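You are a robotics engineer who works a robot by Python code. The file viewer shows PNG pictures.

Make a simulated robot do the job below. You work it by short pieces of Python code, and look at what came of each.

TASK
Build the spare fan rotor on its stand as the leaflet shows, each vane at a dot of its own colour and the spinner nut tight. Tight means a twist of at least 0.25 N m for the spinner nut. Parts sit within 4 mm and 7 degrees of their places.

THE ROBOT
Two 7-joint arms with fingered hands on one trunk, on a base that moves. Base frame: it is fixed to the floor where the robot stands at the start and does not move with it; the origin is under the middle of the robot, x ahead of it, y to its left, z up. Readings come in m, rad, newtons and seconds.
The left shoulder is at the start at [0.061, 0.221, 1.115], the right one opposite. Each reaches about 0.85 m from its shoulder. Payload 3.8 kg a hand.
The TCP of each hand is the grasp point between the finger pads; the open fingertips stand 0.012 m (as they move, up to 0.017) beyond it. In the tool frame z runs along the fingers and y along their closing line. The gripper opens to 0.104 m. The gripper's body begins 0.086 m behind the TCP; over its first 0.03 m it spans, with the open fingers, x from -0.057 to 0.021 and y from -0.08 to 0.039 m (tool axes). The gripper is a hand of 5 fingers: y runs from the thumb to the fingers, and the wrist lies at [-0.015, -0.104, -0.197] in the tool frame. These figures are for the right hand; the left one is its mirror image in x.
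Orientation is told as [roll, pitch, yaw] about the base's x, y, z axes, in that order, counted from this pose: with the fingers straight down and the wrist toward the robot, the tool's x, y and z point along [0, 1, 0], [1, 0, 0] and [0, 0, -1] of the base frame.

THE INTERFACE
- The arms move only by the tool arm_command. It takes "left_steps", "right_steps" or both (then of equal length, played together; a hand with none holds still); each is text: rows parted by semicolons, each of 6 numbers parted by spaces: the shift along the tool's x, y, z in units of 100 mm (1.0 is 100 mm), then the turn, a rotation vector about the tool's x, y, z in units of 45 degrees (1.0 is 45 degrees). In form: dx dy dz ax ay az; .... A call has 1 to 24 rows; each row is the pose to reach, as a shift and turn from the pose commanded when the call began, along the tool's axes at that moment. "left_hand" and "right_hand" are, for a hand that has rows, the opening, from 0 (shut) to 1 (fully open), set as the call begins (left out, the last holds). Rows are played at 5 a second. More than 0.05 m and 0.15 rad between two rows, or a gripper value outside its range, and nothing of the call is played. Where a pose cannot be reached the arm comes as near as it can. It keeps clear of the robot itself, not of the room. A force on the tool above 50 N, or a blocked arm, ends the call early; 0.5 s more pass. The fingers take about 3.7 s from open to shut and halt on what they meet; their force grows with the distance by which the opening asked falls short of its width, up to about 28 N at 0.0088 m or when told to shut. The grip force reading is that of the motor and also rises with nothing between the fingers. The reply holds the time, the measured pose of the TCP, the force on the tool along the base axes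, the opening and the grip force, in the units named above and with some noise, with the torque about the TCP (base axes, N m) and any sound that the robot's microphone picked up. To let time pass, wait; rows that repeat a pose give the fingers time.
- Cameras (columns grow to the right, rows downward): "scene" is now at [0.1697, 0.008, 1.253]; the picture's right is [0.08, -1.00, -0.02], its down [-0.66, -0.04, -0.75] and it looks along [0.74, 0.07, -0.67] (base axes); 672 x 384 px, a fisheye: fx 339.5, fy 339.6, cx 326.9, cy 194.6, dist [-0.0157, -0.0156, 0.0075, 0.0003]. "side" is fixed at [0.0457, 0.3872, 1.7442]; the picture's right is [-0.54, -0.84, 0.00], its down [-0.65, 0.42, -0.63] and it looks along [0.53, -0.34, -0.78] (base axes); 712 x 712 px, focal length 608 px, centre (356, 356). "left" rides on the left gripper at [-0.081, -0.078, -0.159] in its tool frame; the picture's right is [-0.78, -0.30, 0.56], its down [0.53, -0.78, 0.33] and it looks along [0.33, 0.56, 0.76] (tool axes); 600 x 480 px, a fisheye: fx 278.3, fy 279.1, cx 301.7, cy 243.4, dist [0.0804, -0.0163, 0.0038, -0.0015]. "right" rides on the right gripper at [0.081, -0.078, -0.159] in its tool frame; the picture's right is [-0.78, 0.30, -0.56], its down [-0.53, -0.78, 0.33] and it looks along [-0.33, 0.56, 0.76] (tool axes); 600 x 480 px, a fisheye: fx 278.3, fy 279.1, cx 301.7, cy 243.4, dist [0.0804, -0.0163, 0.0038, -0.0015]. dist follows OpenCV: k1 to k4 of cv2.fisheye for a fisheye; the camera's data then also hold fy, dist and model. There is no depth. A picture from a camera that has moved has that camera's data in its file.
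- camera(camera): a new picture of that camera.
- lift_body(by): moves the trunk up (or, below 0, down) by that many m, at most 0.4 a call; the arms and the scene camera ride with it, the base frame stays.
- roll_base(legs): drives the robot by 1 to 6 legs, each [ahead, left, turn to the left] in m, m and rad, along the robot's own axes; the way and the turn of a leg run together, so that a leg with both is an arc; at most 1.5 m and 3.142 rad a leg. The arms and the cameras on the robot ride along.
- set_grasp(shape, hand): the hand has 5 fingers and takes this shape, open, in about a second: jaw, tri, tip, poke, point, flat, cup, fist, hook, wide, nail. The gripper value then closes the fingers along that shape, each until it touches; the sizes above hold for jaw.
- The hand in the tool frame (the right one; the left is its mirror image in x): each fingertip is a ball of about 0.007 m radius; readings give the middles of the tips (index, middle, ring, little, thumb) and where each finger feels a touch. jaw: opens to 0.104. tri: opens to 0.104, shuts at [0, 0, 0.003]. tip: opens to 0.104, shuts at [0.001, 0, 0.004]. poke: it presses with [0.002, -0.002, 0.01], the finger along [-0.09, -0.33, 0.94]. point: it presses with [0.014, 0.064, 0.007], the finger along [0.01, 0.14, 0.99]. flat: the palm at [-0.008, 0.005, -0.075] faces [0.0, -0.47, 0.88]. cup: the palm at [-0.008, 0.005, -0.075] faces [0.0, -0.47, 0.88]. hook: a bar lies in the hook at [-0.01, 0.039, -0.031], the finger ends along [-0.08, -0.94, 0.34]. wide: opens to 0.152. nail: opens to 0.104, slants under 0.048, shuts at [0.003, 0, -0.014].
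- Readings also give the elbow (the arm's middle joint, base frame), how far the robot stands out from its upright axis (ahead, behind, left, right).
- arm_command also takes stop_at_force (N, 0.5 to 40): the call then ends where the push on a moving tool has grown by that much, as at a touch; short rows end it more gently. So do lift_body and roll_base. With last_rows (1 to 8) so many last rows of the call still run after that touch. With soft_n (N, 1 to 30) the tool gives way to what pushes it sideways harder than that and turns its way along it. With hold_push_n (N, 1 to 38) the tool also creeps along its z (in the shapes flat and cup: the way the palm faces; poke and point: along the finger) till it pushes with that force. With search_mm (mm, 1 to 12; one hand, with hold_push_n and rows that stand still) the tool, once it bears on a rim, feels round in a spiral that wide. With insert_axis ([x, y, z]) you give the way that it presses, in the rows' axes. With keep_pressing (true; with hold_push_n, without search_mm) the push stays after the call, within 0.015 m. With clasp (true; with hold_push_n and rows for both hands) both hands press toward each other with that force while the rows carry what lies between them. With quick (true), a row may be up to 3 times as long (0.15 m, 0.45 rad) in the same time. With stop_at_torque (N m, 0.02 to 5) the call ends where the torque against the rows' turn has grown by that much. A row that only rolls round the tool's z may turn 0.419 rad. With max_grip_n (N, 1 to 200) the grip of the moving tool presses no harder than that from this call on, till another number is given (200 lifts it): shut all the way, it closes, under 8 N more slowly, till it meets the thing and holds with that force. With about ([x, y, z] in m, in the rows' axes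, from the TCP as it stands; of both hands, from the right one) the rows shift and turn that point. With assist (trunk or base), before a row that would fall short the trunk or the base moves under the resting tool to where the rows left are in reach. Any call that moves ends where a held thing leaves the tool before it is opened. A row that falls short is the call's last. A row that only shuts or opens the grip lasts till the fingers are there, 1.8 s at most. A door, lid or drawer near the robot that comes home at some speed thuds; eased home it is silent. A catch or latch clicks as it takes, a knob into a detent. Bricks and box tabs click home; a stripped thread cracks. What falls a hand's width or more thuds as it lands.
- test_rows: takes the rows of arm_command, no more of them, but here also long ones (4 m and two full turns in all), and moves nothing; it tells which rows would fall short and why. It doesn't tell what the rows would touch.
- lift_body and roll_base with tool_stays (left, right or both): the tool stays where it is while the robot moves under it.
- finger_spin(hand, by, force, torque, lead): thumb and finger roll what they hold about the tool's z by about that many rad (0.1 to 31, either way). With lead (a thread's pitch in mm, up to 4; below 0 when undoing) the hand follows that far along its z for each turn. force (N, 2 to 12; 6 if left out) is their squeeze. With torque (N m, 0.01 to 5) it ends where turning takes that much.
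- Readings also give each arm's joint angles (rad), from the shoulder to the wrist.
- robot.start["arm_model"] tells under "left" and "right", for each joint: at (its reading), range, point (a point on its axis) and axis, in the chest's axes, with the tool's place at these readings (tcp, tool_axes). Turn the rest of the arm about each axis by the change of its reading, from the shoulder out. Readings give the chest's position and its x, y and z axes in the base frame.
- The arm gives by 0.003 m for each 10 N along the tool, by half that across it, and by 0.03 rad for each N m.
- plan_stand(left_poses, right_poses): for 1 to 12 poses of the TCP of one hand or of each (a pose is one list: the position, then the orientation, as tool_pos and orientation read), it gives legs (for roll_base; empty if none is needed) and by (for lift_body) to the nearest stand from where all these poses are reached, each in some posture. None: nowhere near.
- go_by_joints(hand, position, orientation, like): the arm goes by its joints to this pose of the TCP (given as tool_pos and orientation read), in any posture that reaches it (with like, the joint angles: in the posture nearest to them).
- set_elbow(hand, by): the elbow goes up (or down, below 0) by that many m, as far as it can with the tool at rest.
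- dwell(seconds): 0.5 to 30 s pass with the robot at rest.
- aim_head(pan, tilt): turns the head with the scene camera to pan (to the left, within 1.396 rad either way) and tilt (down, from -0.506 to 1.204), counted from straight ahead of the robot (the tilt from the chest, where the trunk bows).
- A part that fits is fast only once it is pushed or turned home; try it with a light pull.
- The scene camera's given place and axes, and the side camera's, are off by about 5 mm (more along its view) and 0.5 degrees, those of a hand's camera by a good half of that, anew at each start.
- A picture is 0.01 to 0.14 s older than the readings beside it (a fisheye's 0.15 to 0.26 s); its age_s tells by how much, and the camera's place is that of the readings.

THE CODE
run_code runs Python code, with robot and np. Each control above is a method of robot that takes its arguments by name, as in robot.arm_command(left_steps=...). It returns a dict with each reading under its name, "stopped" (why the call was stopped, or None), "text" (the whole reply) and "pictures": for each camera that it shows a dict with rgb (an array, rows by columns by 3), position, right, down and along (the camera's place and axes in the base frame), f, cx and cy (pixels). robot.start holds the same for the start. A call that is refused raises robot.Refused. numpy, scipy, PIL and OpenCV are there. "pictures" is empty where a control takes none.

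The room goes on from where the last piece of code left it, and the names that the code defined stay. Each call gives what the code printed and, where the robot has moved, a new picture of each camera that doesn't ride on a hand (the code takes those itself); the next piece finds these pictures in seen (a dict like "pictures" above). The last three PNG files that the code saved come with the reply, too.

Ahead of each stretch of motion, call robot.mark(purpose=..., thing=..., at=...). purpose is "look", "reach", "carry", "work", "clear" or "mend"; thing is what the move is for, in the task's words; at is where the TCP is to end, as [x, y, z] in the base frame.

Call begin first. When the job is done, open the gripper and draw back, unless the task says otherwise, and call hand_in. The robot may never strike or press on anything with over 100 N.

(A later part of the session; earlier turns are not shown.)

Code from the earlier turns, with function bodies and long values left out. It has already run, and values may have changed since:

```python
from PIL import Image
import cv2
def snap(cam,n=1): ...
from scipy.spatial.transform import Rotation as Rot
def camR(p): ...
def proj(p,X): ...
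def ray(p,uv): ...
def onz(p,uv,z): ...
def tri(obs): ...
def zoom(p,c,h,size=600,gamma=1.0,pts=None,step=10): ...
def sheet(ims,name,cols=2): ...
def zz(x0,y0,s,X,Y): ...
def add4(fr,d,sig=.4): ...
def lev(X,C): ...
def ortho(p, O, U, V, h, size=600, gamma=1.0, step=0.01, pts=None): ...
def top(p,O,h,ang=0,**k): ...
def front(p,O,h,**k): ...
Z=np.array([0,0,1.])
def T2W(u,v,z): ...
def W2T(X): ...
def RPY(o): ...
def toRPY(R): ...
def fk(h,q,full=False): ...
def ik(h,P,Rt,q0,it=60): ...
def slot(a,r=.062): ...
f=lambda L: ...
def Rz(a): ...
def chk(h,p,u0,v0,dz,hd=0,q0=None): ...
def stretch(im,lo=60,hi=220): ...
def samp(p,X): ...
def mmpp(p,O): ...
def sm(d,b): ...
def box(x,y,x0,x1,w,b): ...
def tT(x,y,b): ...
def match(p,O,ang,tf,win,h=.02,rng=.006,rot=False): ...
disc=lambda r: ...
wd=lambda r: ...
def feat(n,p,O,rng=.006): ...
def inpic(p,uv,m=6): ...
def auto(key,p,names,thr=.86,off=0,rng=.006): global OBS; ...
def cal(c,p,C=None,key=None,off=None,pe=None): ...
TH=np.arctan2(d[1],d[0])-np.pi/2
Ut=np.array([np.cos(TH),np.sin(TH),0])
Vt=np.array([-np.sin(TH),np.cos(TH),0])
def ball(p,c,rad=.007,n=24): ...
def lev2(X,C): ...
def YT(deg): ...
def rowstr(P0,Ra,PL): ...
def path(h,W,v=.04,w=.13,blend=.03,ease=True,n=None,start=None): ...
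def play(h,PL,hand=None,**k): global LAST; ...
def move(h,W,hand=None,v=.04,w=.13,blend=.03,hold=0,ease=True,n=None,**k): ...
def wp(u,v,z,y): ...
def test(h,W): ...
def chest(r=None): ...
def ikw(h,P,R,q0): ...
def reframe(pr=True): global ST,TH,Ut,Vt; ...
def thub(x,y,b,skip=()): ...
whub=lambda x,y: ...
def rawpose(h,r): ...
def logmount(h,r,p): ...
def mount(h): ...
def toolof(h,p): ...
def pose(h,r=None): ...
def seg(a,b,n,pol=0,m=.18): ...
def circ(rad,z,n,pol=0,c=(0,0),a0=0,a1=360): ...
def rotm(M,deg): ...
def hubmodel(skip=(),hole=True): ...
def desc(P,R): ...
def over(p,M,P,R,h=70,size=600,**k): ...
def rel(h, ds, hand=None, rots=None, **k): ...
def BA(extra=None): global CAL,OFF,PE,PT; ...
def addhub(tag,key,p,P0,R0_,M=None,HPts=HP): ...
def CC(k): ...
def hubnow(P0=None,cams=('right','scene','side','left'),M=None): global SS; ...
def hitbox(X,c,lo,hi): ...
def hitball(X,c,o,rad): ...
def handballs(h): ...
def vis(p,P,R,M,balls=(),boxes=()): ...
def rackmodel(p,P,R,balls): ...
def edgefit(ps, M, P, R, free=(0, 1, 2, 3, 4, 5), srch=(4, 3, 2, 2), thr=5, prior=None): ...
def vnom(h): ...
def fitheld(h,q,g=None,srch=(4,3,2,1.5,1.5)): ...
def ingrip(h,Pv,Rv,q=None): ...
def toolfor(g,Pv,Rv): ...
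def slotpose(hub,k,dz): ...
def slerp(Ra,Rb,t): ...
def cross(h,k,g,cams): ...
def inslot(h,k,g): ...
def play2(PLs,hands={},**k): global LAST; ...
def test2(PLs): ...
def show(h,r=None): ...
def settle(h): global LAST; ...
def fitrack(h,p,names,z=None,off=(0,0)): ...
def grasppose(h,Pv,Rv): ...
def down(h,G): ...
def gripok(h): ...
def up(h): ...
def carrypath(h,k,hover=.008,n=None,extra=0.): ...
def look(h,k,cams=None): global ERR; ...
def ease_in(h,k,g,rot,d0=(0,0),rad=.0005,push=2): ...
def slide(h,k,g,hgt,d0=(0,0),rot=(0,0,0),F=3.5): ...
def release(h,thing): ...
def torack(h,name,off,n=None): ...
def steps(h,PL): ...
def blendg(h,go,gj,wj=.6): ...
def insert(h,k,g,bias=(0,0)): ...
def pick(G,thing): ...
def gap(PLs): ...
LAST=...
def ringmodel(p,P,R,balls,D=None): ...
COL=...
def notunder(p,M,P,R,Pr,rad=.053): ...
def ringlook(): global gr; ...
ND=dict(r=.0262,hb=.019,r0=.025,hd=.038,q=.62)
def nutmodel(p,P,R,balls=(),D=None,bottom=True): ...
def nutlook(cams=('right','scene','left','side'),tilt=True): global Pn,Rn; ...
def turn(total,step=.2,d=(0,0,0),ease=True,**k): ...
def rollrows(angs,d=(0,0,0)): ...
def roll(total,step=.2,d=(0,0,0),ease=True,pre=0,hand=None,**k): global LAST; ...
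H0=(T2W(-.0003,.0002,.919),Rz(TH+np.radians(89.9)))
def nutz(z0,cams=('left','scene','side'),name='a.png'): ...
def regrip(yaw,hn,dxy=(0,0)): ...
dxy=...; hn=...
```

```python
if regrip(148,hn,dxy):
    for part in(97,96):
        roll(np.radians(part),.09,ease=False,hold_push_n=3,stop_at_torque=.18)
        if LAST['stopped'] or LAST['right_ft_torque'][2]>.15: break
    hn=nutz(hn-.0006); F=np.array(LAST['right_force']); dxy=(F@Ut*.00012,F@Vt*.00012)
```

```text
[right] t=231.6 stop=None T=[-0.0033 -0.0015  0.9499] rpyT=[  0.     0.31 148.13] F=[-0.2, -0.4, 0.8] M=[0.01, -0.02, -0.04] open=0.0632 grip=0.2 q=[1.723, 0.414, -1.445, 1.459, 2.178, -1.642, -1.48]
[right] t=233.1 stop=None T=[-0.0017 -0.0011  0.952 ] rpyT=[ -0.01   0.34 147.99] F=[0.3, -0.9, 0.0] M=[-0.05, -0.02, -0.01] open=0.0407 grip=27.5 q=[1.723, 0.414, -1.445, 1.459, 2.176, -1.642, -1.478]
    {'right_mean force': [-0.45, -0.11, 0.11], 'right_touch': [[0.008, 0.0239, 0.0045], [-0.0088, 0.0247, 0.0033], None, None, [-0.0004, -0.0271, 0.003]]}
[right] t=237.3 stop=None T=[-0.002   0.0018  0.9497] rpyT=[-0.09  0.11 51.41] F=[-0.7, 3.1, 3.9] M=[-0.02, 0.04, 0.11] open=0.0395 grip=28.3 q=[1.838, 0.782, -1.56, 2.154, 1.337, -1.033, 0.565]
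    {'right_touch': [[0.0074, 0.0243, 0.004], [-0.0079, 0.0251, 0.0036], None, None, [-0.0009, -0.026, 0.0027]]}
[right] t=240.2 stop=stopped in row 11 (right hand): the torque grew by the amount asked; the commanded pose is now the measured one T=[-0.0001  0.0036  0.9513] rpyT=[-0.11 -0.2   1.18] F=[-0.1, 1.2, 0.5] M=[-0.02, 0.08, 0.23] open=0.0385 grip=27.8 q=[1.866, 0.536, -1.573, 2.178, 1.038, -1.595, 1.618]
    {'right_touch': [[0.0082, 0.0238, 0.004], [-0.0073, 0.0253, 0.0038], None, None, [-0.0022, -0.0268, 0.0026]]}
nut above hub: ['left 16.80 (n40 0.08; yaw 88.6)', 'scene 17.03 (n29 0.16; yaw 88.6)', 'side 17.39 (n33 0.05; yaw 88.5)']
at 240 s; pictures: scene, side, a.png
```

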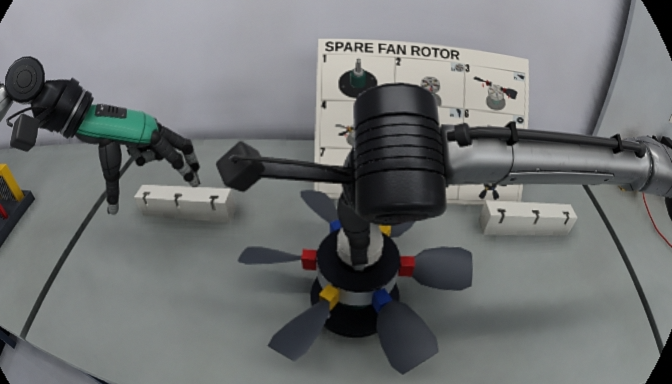

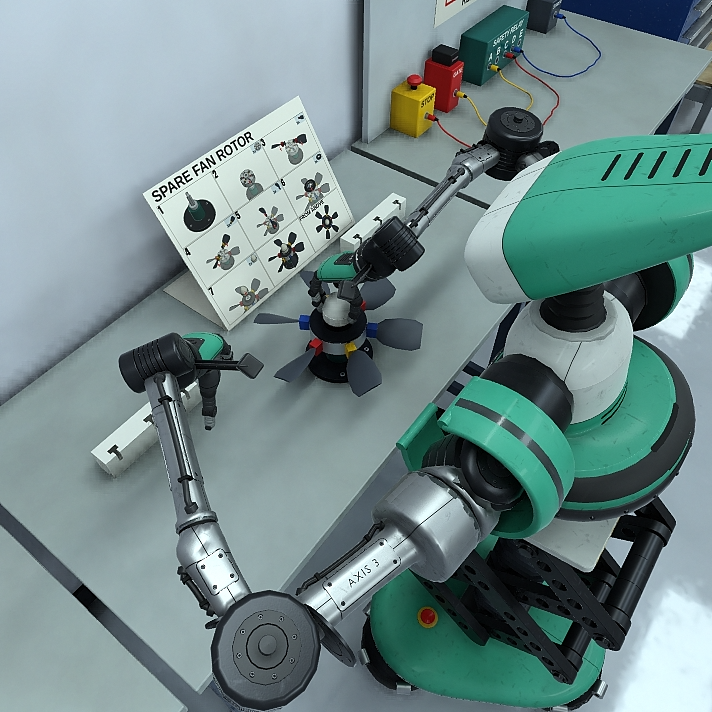

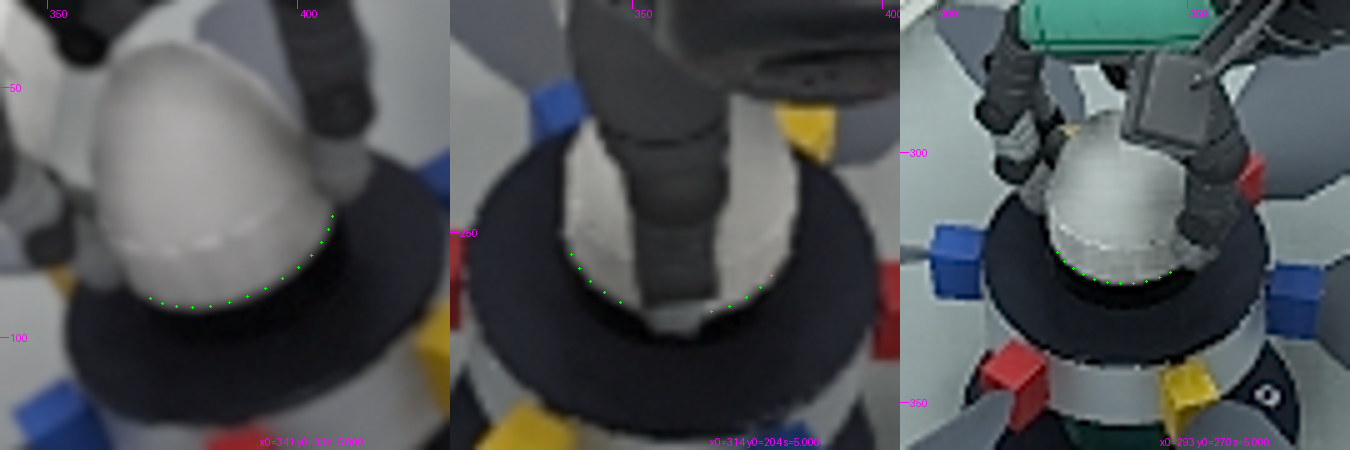

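```python
roll(.5,.025,ease=False,stop_at_torque=.18); print([l for l in LAST['text'].split('\n') if 'sound' in l or 'stop' in l or 'torque' in l])
hn=nutz(hn)
```

```text
[right] t=242.1 stop=stopped in row 5 (right hand): the torque grew by the amount asked; the commanded pose is now the measured one T=[0.0006 0.0037 0.9507] rpyT=[-0.28 -0.13 -3.38] F=[0.2, 0.4, 0.4] M=[-0.03, 0.02, 0.34] open=0.0384 grip=27.8 q=[1.862, 0.501, -1.569, 2.155, 1.045, -1.656, 1.691]
    {'right_touch': [[0.0064, 0.0241, 0.0038], [-0.0088, 0.0253, 0.0037], None, None, [-0.002, -0.027, 0.0031]]}
['left_ft_torque: [-0.01, -0.01, -0.02]', 'right_ft_torque: [-0.03, 0.02, 0.34]', 'stopped in row 5 (right hand): the torque grew by the amount asked; the commanded pose is now the measured one']
nut above hub: ['left 16.80 (n40 0.08; yaw 88.3)', 'scene 16.99 (n30 0.19; yaw 88.4)', 'side 17.32 (n31 0.06; yaw 88.3)']
at 242 s; pictures: scene, side, a.png
```

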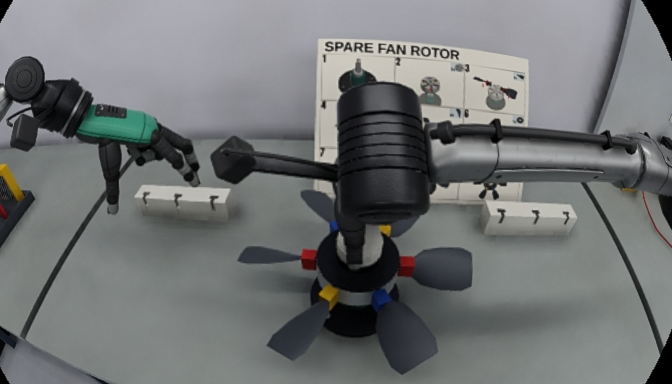

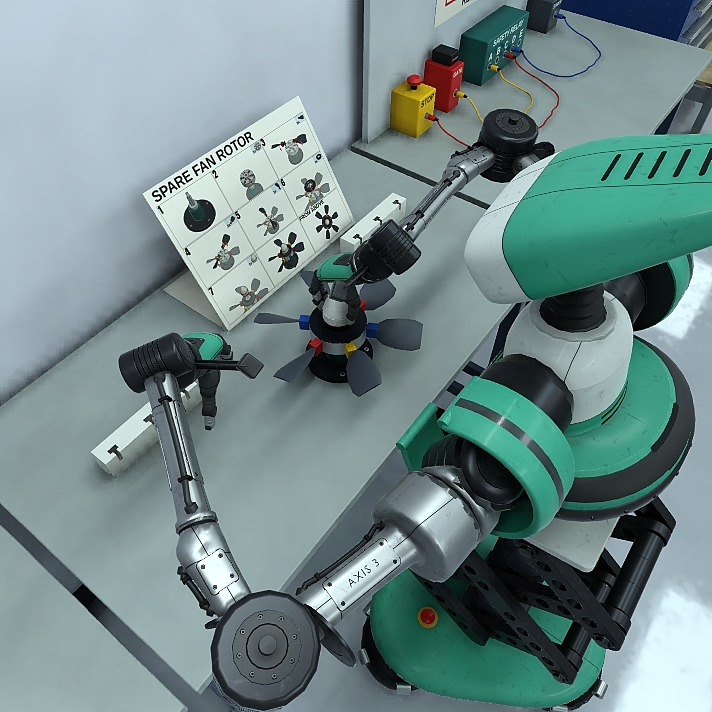

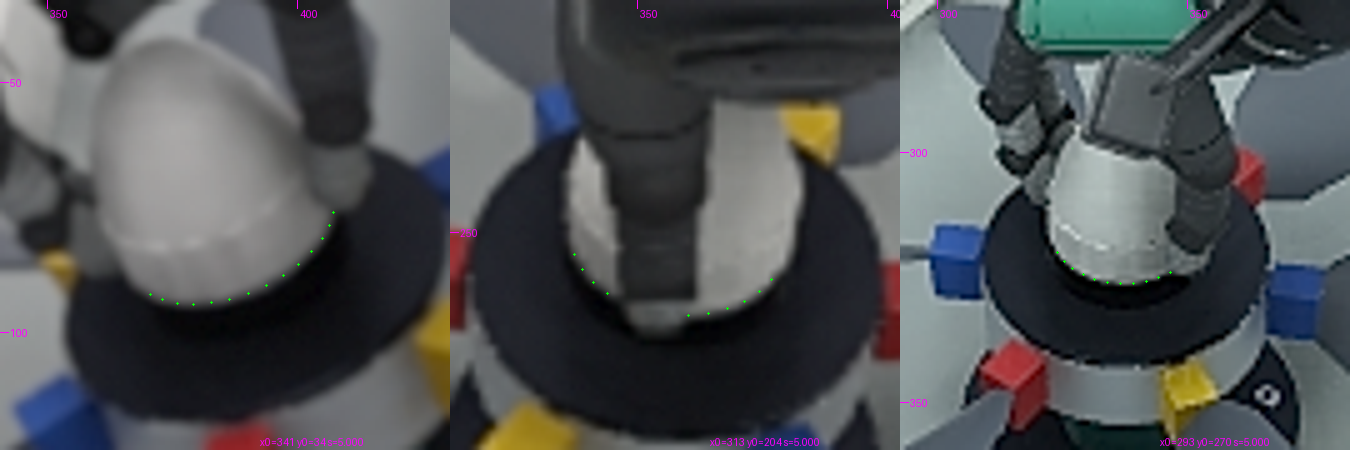

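```python
roll(.3,.02,ease=False,stop_at_torque=.17); print([l for l in LAST['text'].split('\n') if 'sound' in l or 'stop' in l or 'torque' in l])
hn=nutz(hn)
```

```text
[right] t=245.8 stop=stopped in row 8 (right hand): the torque grew by the amount asked; the commanded pose is now the measured one T=[0.001  0.0031 0.9506] rpyT=[ -0.25  -0.16 -10.62] F=[1.4, 1.7, 0.1] M=[0.02, 0.03, 0.44] open=0.0384 grip=27.8 q=[1.857, 0.45, -1.564, 2.124, 1.056, -1.744, 1.806]
    {'right_touch': [[0.0079, 0.0237, 0.0042], [-0.0086, 0.0253, 0.0037], None, None, [-0.0016, -0.0259, 0.003]]}
['left_ft_torque: [-0.03, -0.03, 0.01]', 'right_ft_torque: [0.02, 0.03, 0.44]', 'stopped in row 8 (right hand): the torque grew by the amount asked; the commanded pose is now the measured one']
nut above hub: ['left 16.87 (n38 0.11; yaw 87.1)', 'scene 16.97 (n26 0.14; yaw 87.1)', 'side 17.39 (n29 0.06; yaw 87.1)']
at 246 s; pictures: scene, side, a.png
```

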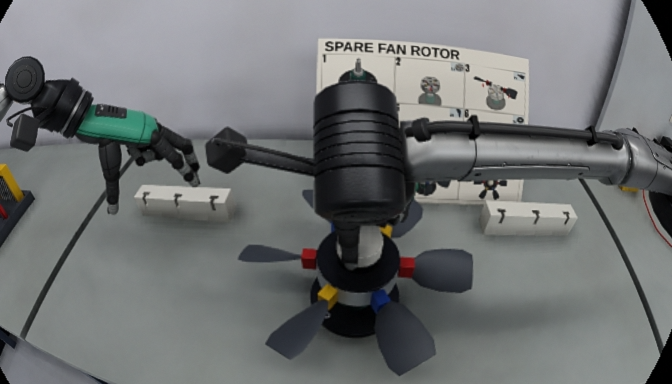

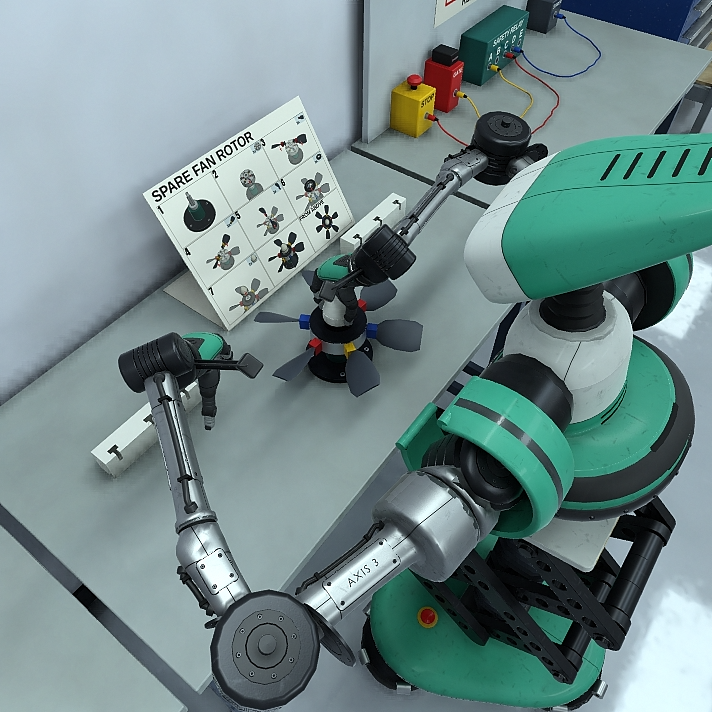

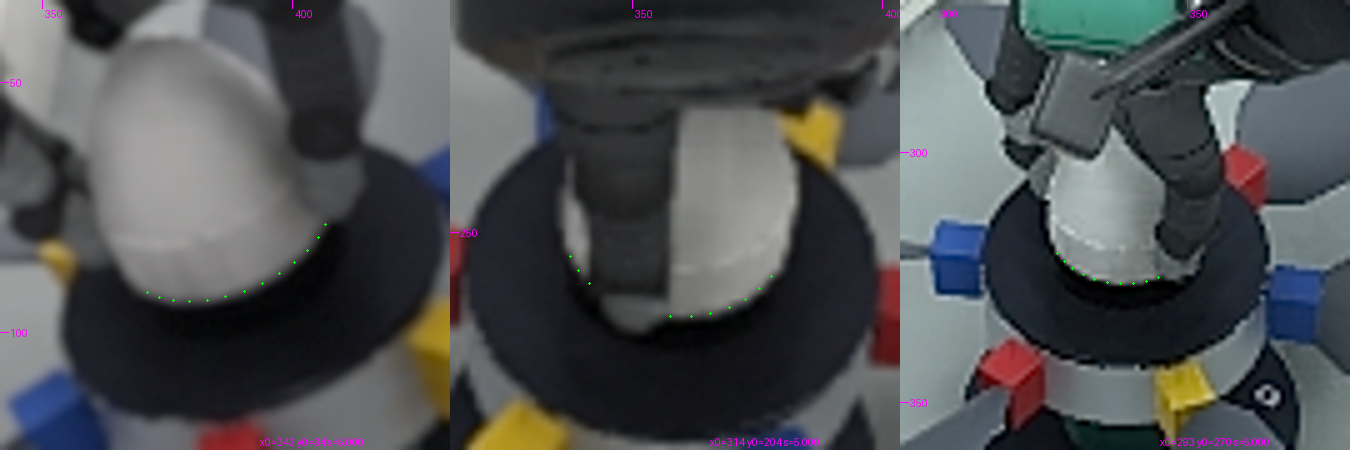

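```python
robot.mark(purpose='clear',thing='spinner nut',at=list(pose('right')[0]))
PB={c:snap(c,8) for c in('left','right','scene')}
rel('right',[[0,0,0]],hand=.62); hn=nutz(hn)
PA={c:snap(c,8) for c in('left','right','scene')}
def unroll(p,z0=.0175,span=70):
    c=W2T(p['position']); a0=np.arctan2(c[1],c[0]); a=a0+np.radians(np.linspace(-span,span,1400)); z=np.linspace(.02,-.003,230)
    X=H0[0]+Z*z0+ND['r']*(np.cos(a)[None,:,None]*Ut+np.sin(a)[None,:,None]*Vt)+z[:,None,None]*Z
    I=samp(p,X).mean(2); I=I-cv2.GaussianBlur(I,(0,0),sigmaX=60,sigmaY=1); return Image.fromarray(np.clip(128+I*12,0,255).astype(np.uint8)).convert('RGB')
sheet([unroll(cal(c,S[c])) for c in('right','left') for S in(PB,PA)],'b.png',1)
```

```text
[right] t=247.3 stop=None T=[-0.0002  0.0035  0.9505] rpyT=[ -0.13  -0.07 -11.46] F=[-0.1, 0.2, -0.1] M=[0.0, -0.01, 0.0] open=0.0652 grip=0.1 q=[1.857, 0.447, -1.564, 2.121, 1.059, -1.751, 1.819]
    {'right_mean force': [0.69, 0.7, -0.41]}
nut above hub: ['left 16.96 (n40 0.07; yaw 87.4)', 'scene 16.98 (n21 0.13; yaw 87.4)', 'side 17.59 (n30 0.08; yaw 87.4)']
at 247 s; pictures: scene, side, a.png, b.png
```

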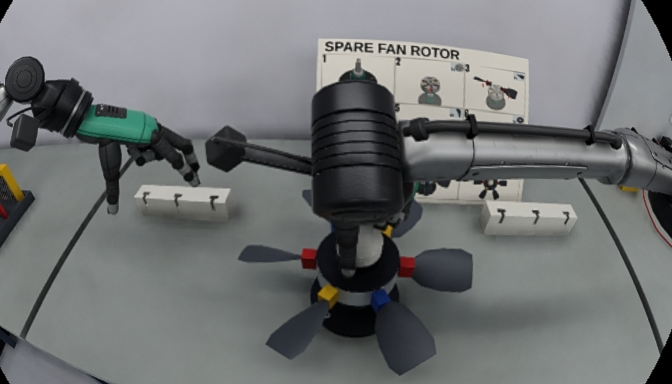

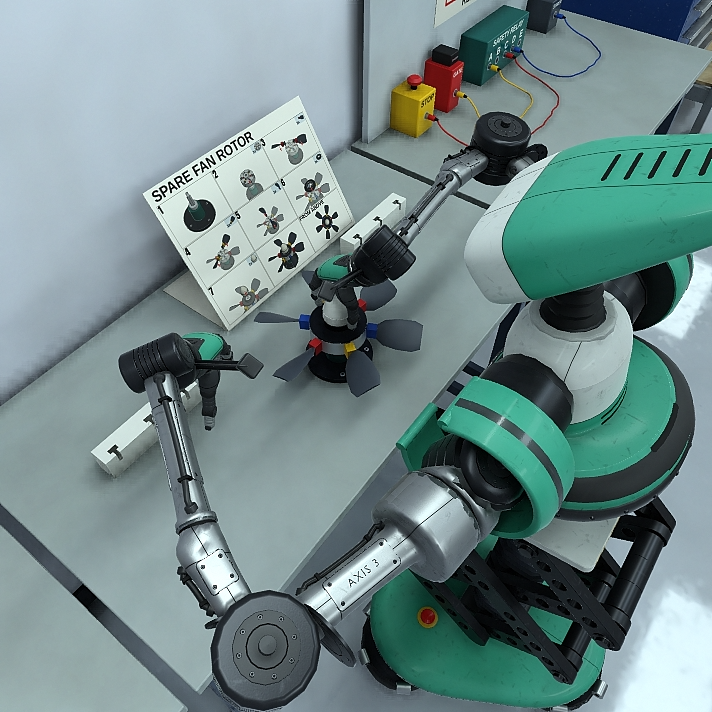

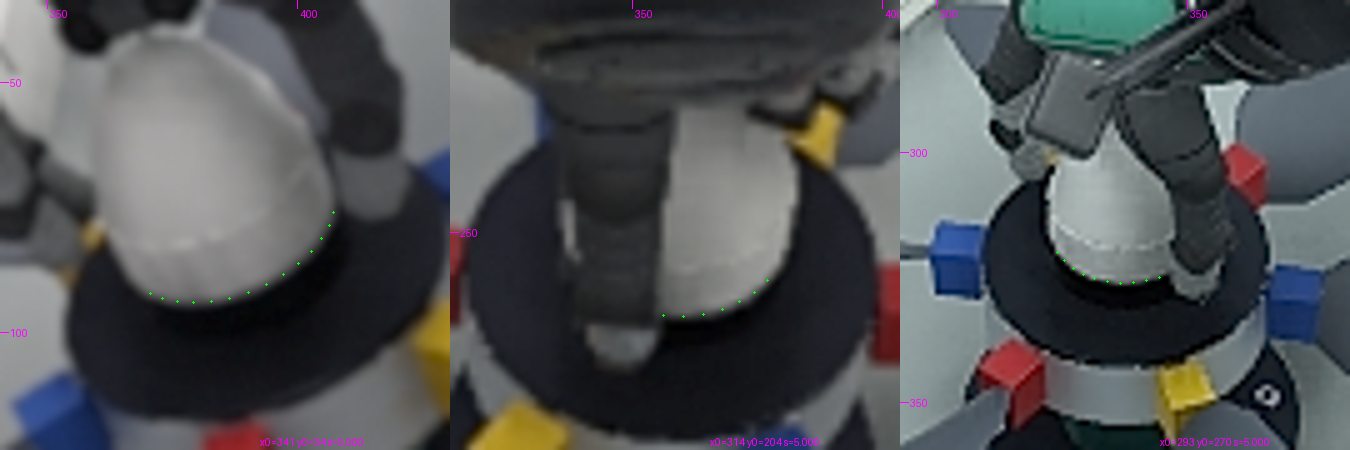

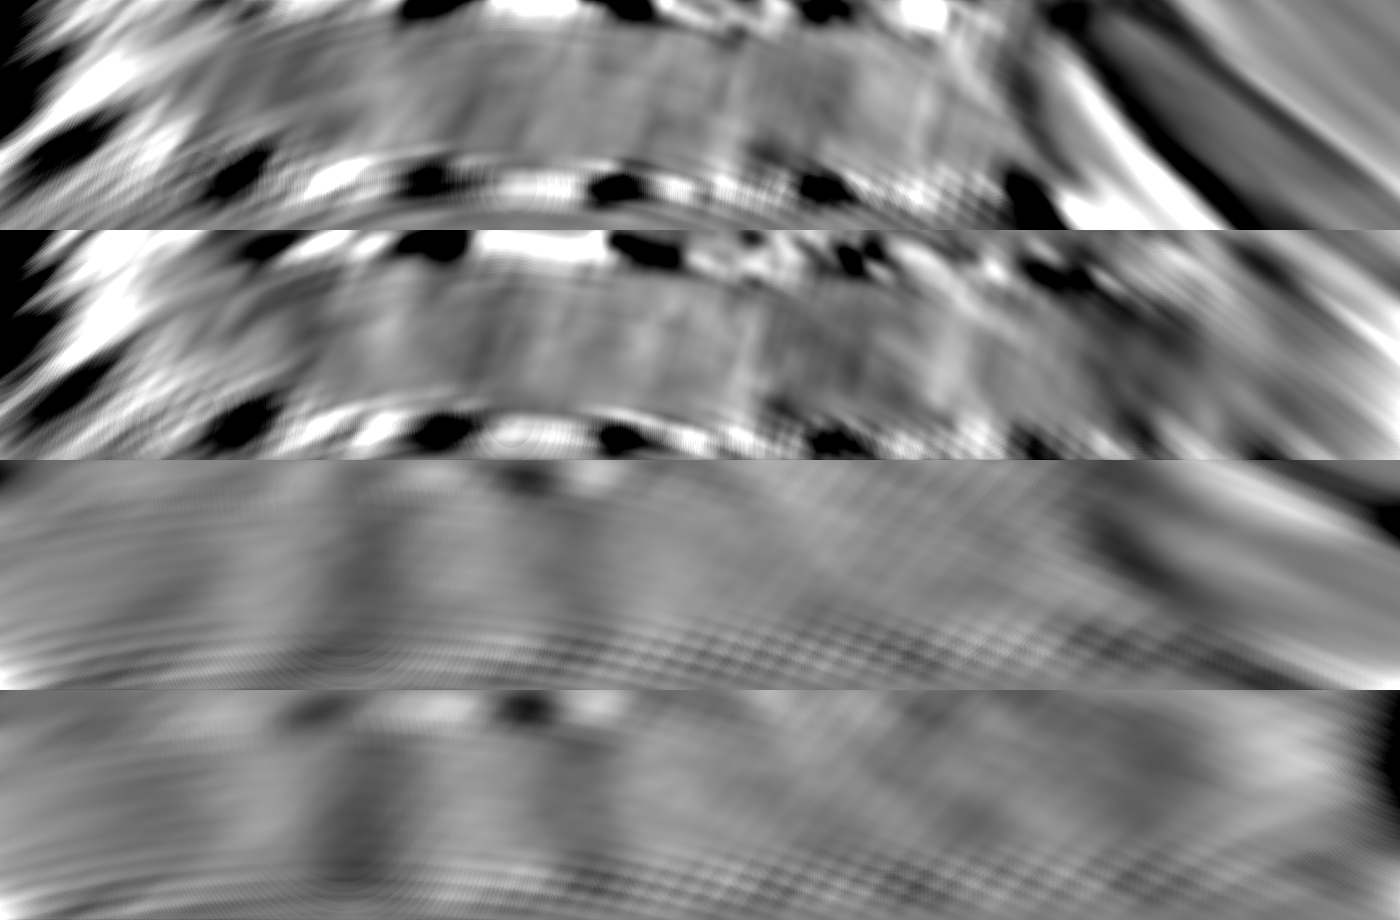

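```python
print(LAST['text'])
nutz(0.017)
```

```text
t: 247.3
left_tool_pos: [0.6059, 0.2694, 0.9951]
left_orientation: [-0.005, -0.001, -0.613]
left_force: [-0.5, 0.8, 0.0]
left_mean force: [0.09, -0.06, -0.07]
left_ft_torque: [0.01, 0.01, 0.02]
left_opening: 0.0982
left_finger_force: 0.1
left_shape: tri
left_fingertips: [[-0.0091, 0.0582, 0.0036], [0.0078, 0.0597, 0.0032], [0.0245, -0.0065, -0.0548], [0.0376, -0.0081, -0.0614], [0.0002, -0.0594, 0.0011]]
left_joint angles: [2.213, 1.464, -1.833, 2.018, 1.967, -1.138, -0.438]
left_elbow: [0.2067, 0.3812, 1.136]
right_tool_pos: [0.6803, 0.0127, 0.951]
right_orientation: [-0.004, -0.001, 0.143]
right_force: [-0.1, 0.2, -0.1]
right_mean force: [0.69, 0.7, -0.41]
right_ft_torque: [0.0, -0.01, 0.0]
right_opening: 0.0652
right_finger_force: 0.1
right_shape: tri
right_fingertips: [[0.0084, 0.0401, 0.0041], [-0.0092, 0.0402, 0.0042], [-0.0246, -0.0066, -0.0574], [-0.0358, -0.0079, -0.0632], [0.0009, -0.0413, 0.0026]]
right_joint angles: [1.857, 0.447, -1.564, 2.121, 1.059, -1.751, 1.819]
right_elbow: [0.6943, -0.324, 1.1471]
right joints allow a turn about the tool's z of: [1.92, -4.363]
trunk travel left (down, up): [-0.197, 0.259]
robot x, y, heading: [0.2713, -0.1378, 0.344]
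stands out: [0.518, 0.345, 0.575, 0.373]
chest position: [0.2905, -0.1273, 1.1231]
chest axes: [[0.9263, 0.3333, -0.1757], [-0.3386, 0.9409, -0.0001], [0.1653, 0.0596, 0.9844]]
head pan, tilt: [0.086, 0.55]
nut above hub: ['left 16.97 (n40 0.08; yaw 87.4)', 'scene 16.99 (n21 0.13; yaw 87.4)', 'side 17.60 (n30 0.08; yaw 87.4)']
at 247 s; pictures: a.png
```

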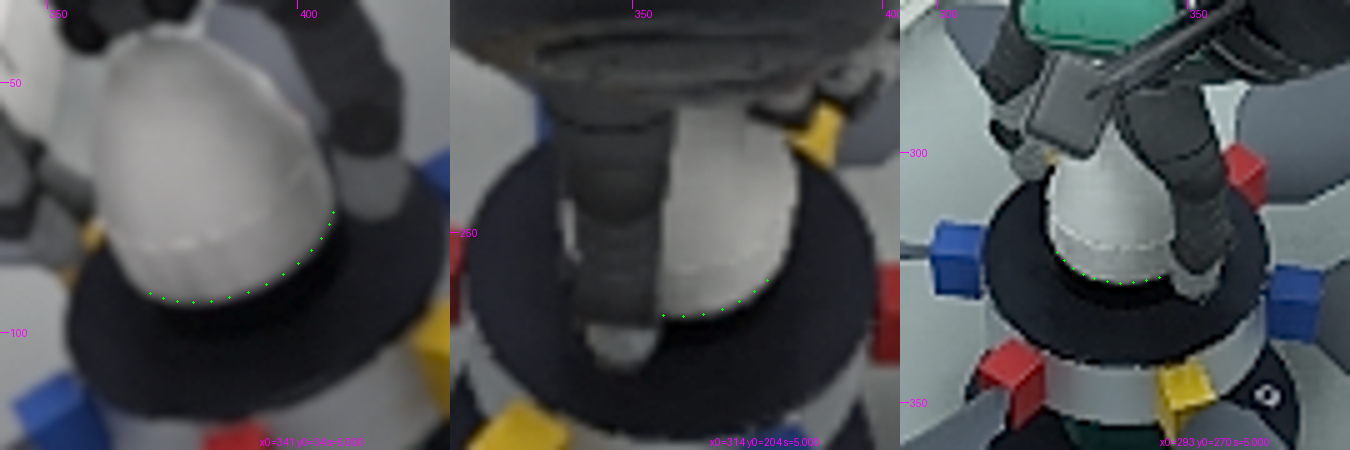

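```python
P_,R_=pose('right')
W=[(P_+Z*.085,R_),(T2W(0,-.27,1.05),R_)]
PL=path('right',W,.03,.13,.015,True,None)
for P,R in PL: print(np.round(W2T(P),4))
```

```text
[-0.0002  0.0035  0.965 ]
[-0.0002  0.0035  0.991 ]
[-0.0002  0.0035  1.0199]
[-0.0002 -0.0099  1.0362]
[-0.0002 -0.0388  1.0377]
[-0.0002 -0.0677  1.0393]
[-0.0001 -0.0966  1.0408]
[-0.0001 -0.1255  1.0423]
[-0.0001 -0.1544  1.0439]
[-0.0001 -0.1833  1.0454]
[-0.     -0.2122  1.0469]
[-0.     -0.2411  1.0485]
[-0.     -0.2613  1.0495]
[-0.   -0.27  1.05]
at 247 s; pictures: none, as the robot has not moved
```

```python
if test2({'right':PL}):
    robot.mark(purpose='clear',thing='spinner nut',at=[float(x) for x in PL[-1][0]])
    play('right',PL,hand=1)
    print(LAST['text'])
```

```text
14 ['every row is in reach']
[right] t=250.7 stop=None T=[ 0.0005 -0.2712  1.0496] rpyT=[ -0.16  -0.1  -11.5 ] F=[-0.7, 0.0, 0.1] M=[0.0, 0.0, -0.02] open=0.0974 grip=0.0 q=[2.018, 1.419, -1.391, 2.321, 1.332, -1.573, 1.068]
t: 250.7
left_tool_pos: [0.6059, 0.2694, 0.9951]
left_orientation: [-0.003, 0.0, -0.613]
left_force: [0.4, 0.4, 0.6]
left_ft_torque: [0.0, 0.02, 0.01]
left_opening: 0.0982
left_finger_force: 0.0
left_shape: tri
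left_fingertips: [[-0.0091, 0.0582, 0.0036], [0.0078, 0.0597, 0.0032], [0.0245, -0.0065, -0.0548], [0.0376, -0.0081, -0.0614], [0.0002, -0.0594, 0.0011]]
left_joint angles: [2.21, 1.463, -1.834, 2.018, 1.965, -1.136, -0.438]
left_elbow: [0.2065, 0.3794, 1.1401]
right_tool_pos: [0.7735, -0.2461, 1.0493]
right_orientation: [-0.002, -0.001, 0.143]
right_force: [-0.7, 0.0, 0.1]
right_ft_torque: [0.0, 0.0, -0.02]
right_opening: 0.0974
right_finger_force: 0.0
right_shape: tri
right_fingertips: [[0.0075, 0.0583, 0.0036], [-0.009, 0.0595, 0.0037], [-0.0246, -0.0066, -0.0574], [-0.0363, -0.008, -0.0626], [-0.0007, -0.0599, 0.0008]]
right_joint angles: [2.018, 1.419, -1.391, 2.321, 1.332, -1.573, 1.068]
right_elbow: [0.5602, -0.57, 1.145]
right joints allow a turn about the tool's z of: [2.094, -3.665]
trunk travel left (down, up): [-0.197, 0.259]
robot x, y, heading: [0.2713, -0.1378, 0.344]
stands out: [0.518, 0.345, 0.575, 0.573]
chest position: [0.2894, -0.1291, 1.1233]
chest axes: [[0.9266, 0.3334, -0.1742], [-0.3386, 0.9409, -0.0001], [0.1639, 0.059, 0.9847]]
head pan, tilt: [0.086, 0.55]
at 251 s; pictures: scene, side
```

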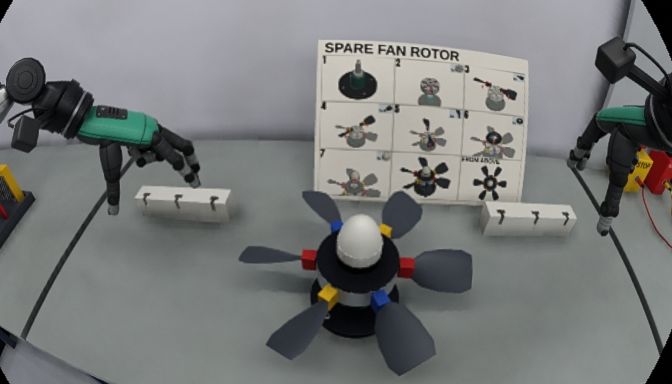

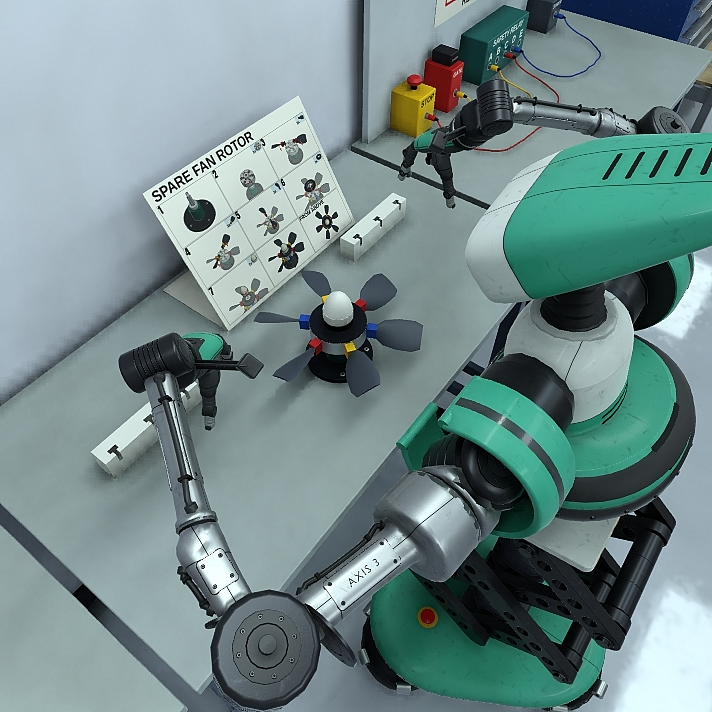

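```python
nutz(0.017)
ims=[]
p=cal('scene',snap('scene',4)); ims.append(zoom(p,proj(p,H0[0]),125,700,gamma=.8,step=50)); ims.append(zoom(p,(455,178),55,700,gamma=.9,step=50))
p=cal('side',snap('side',4)); ims.append(zoom(p,proj(p,H0[0]),95,700,gamma=.8,step=50)); ims.append(zoom(p,(305,238),45,700,gamma=.9,step=50))
sheet(ims,'b.png',2)
```

```text
nut above hub: ['left 16.92 (n40 0.09; yaw 87.4)', 'scene 17.29 (n40 0.17; yaw 87.4)', 'side 17.37 (n40 0.05; yaw 87.4)']
at 265 s; pictures: a.png, b.png
```

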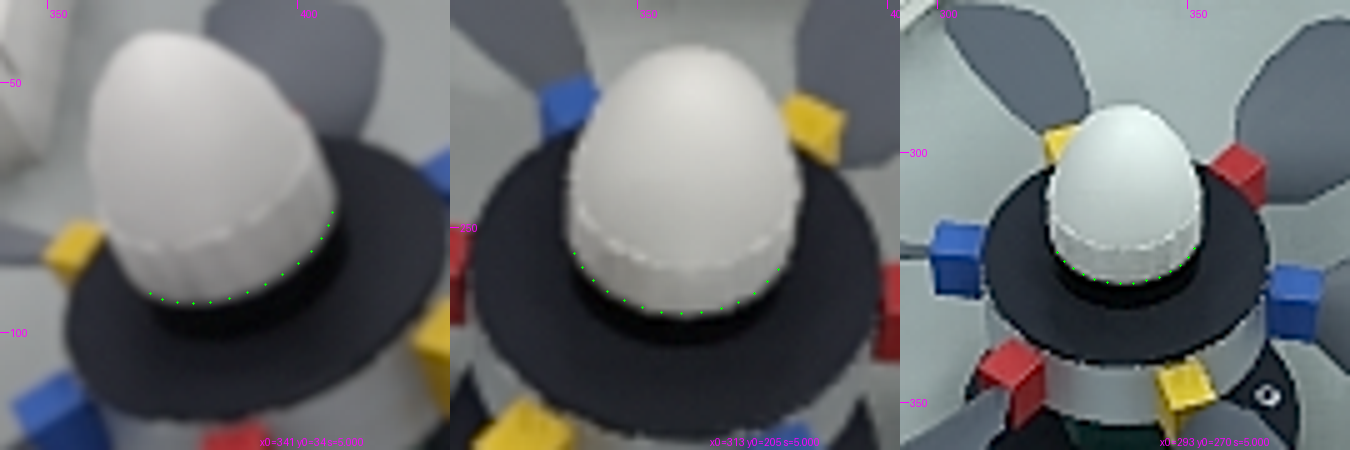

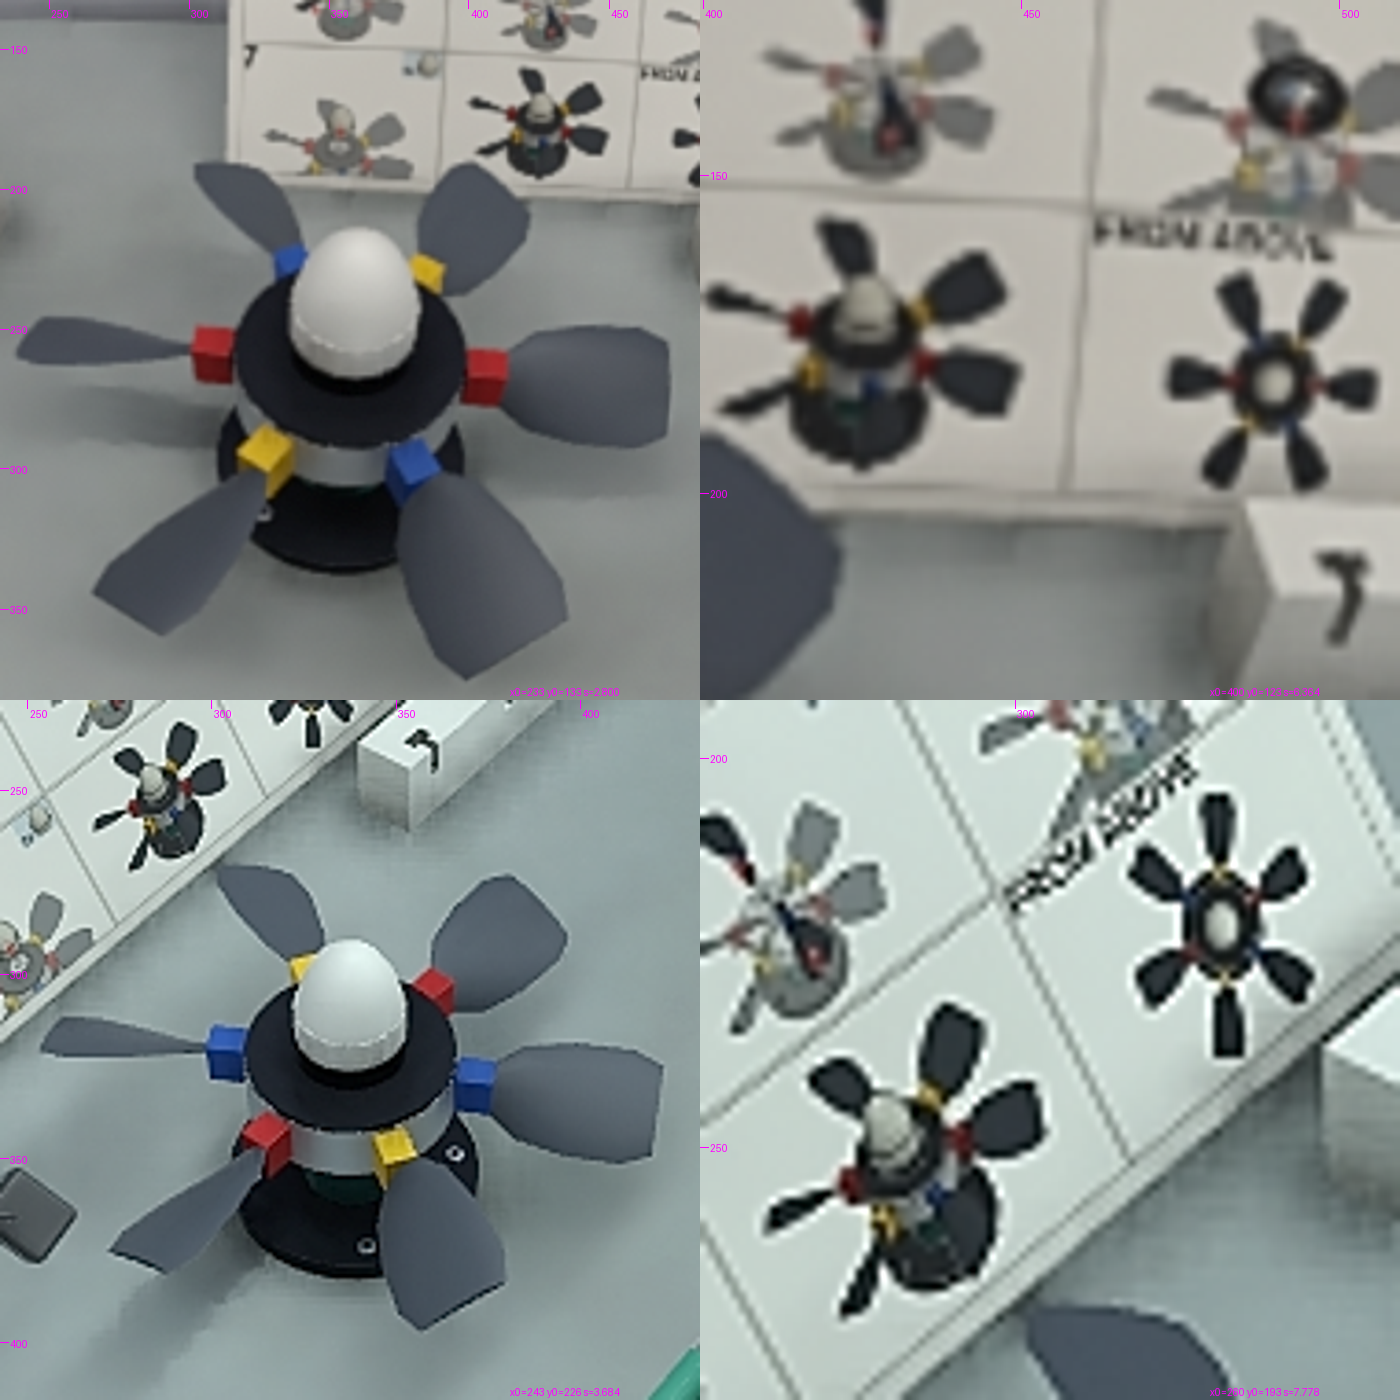

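Request:
hand_in()

```text
Handed in.
```

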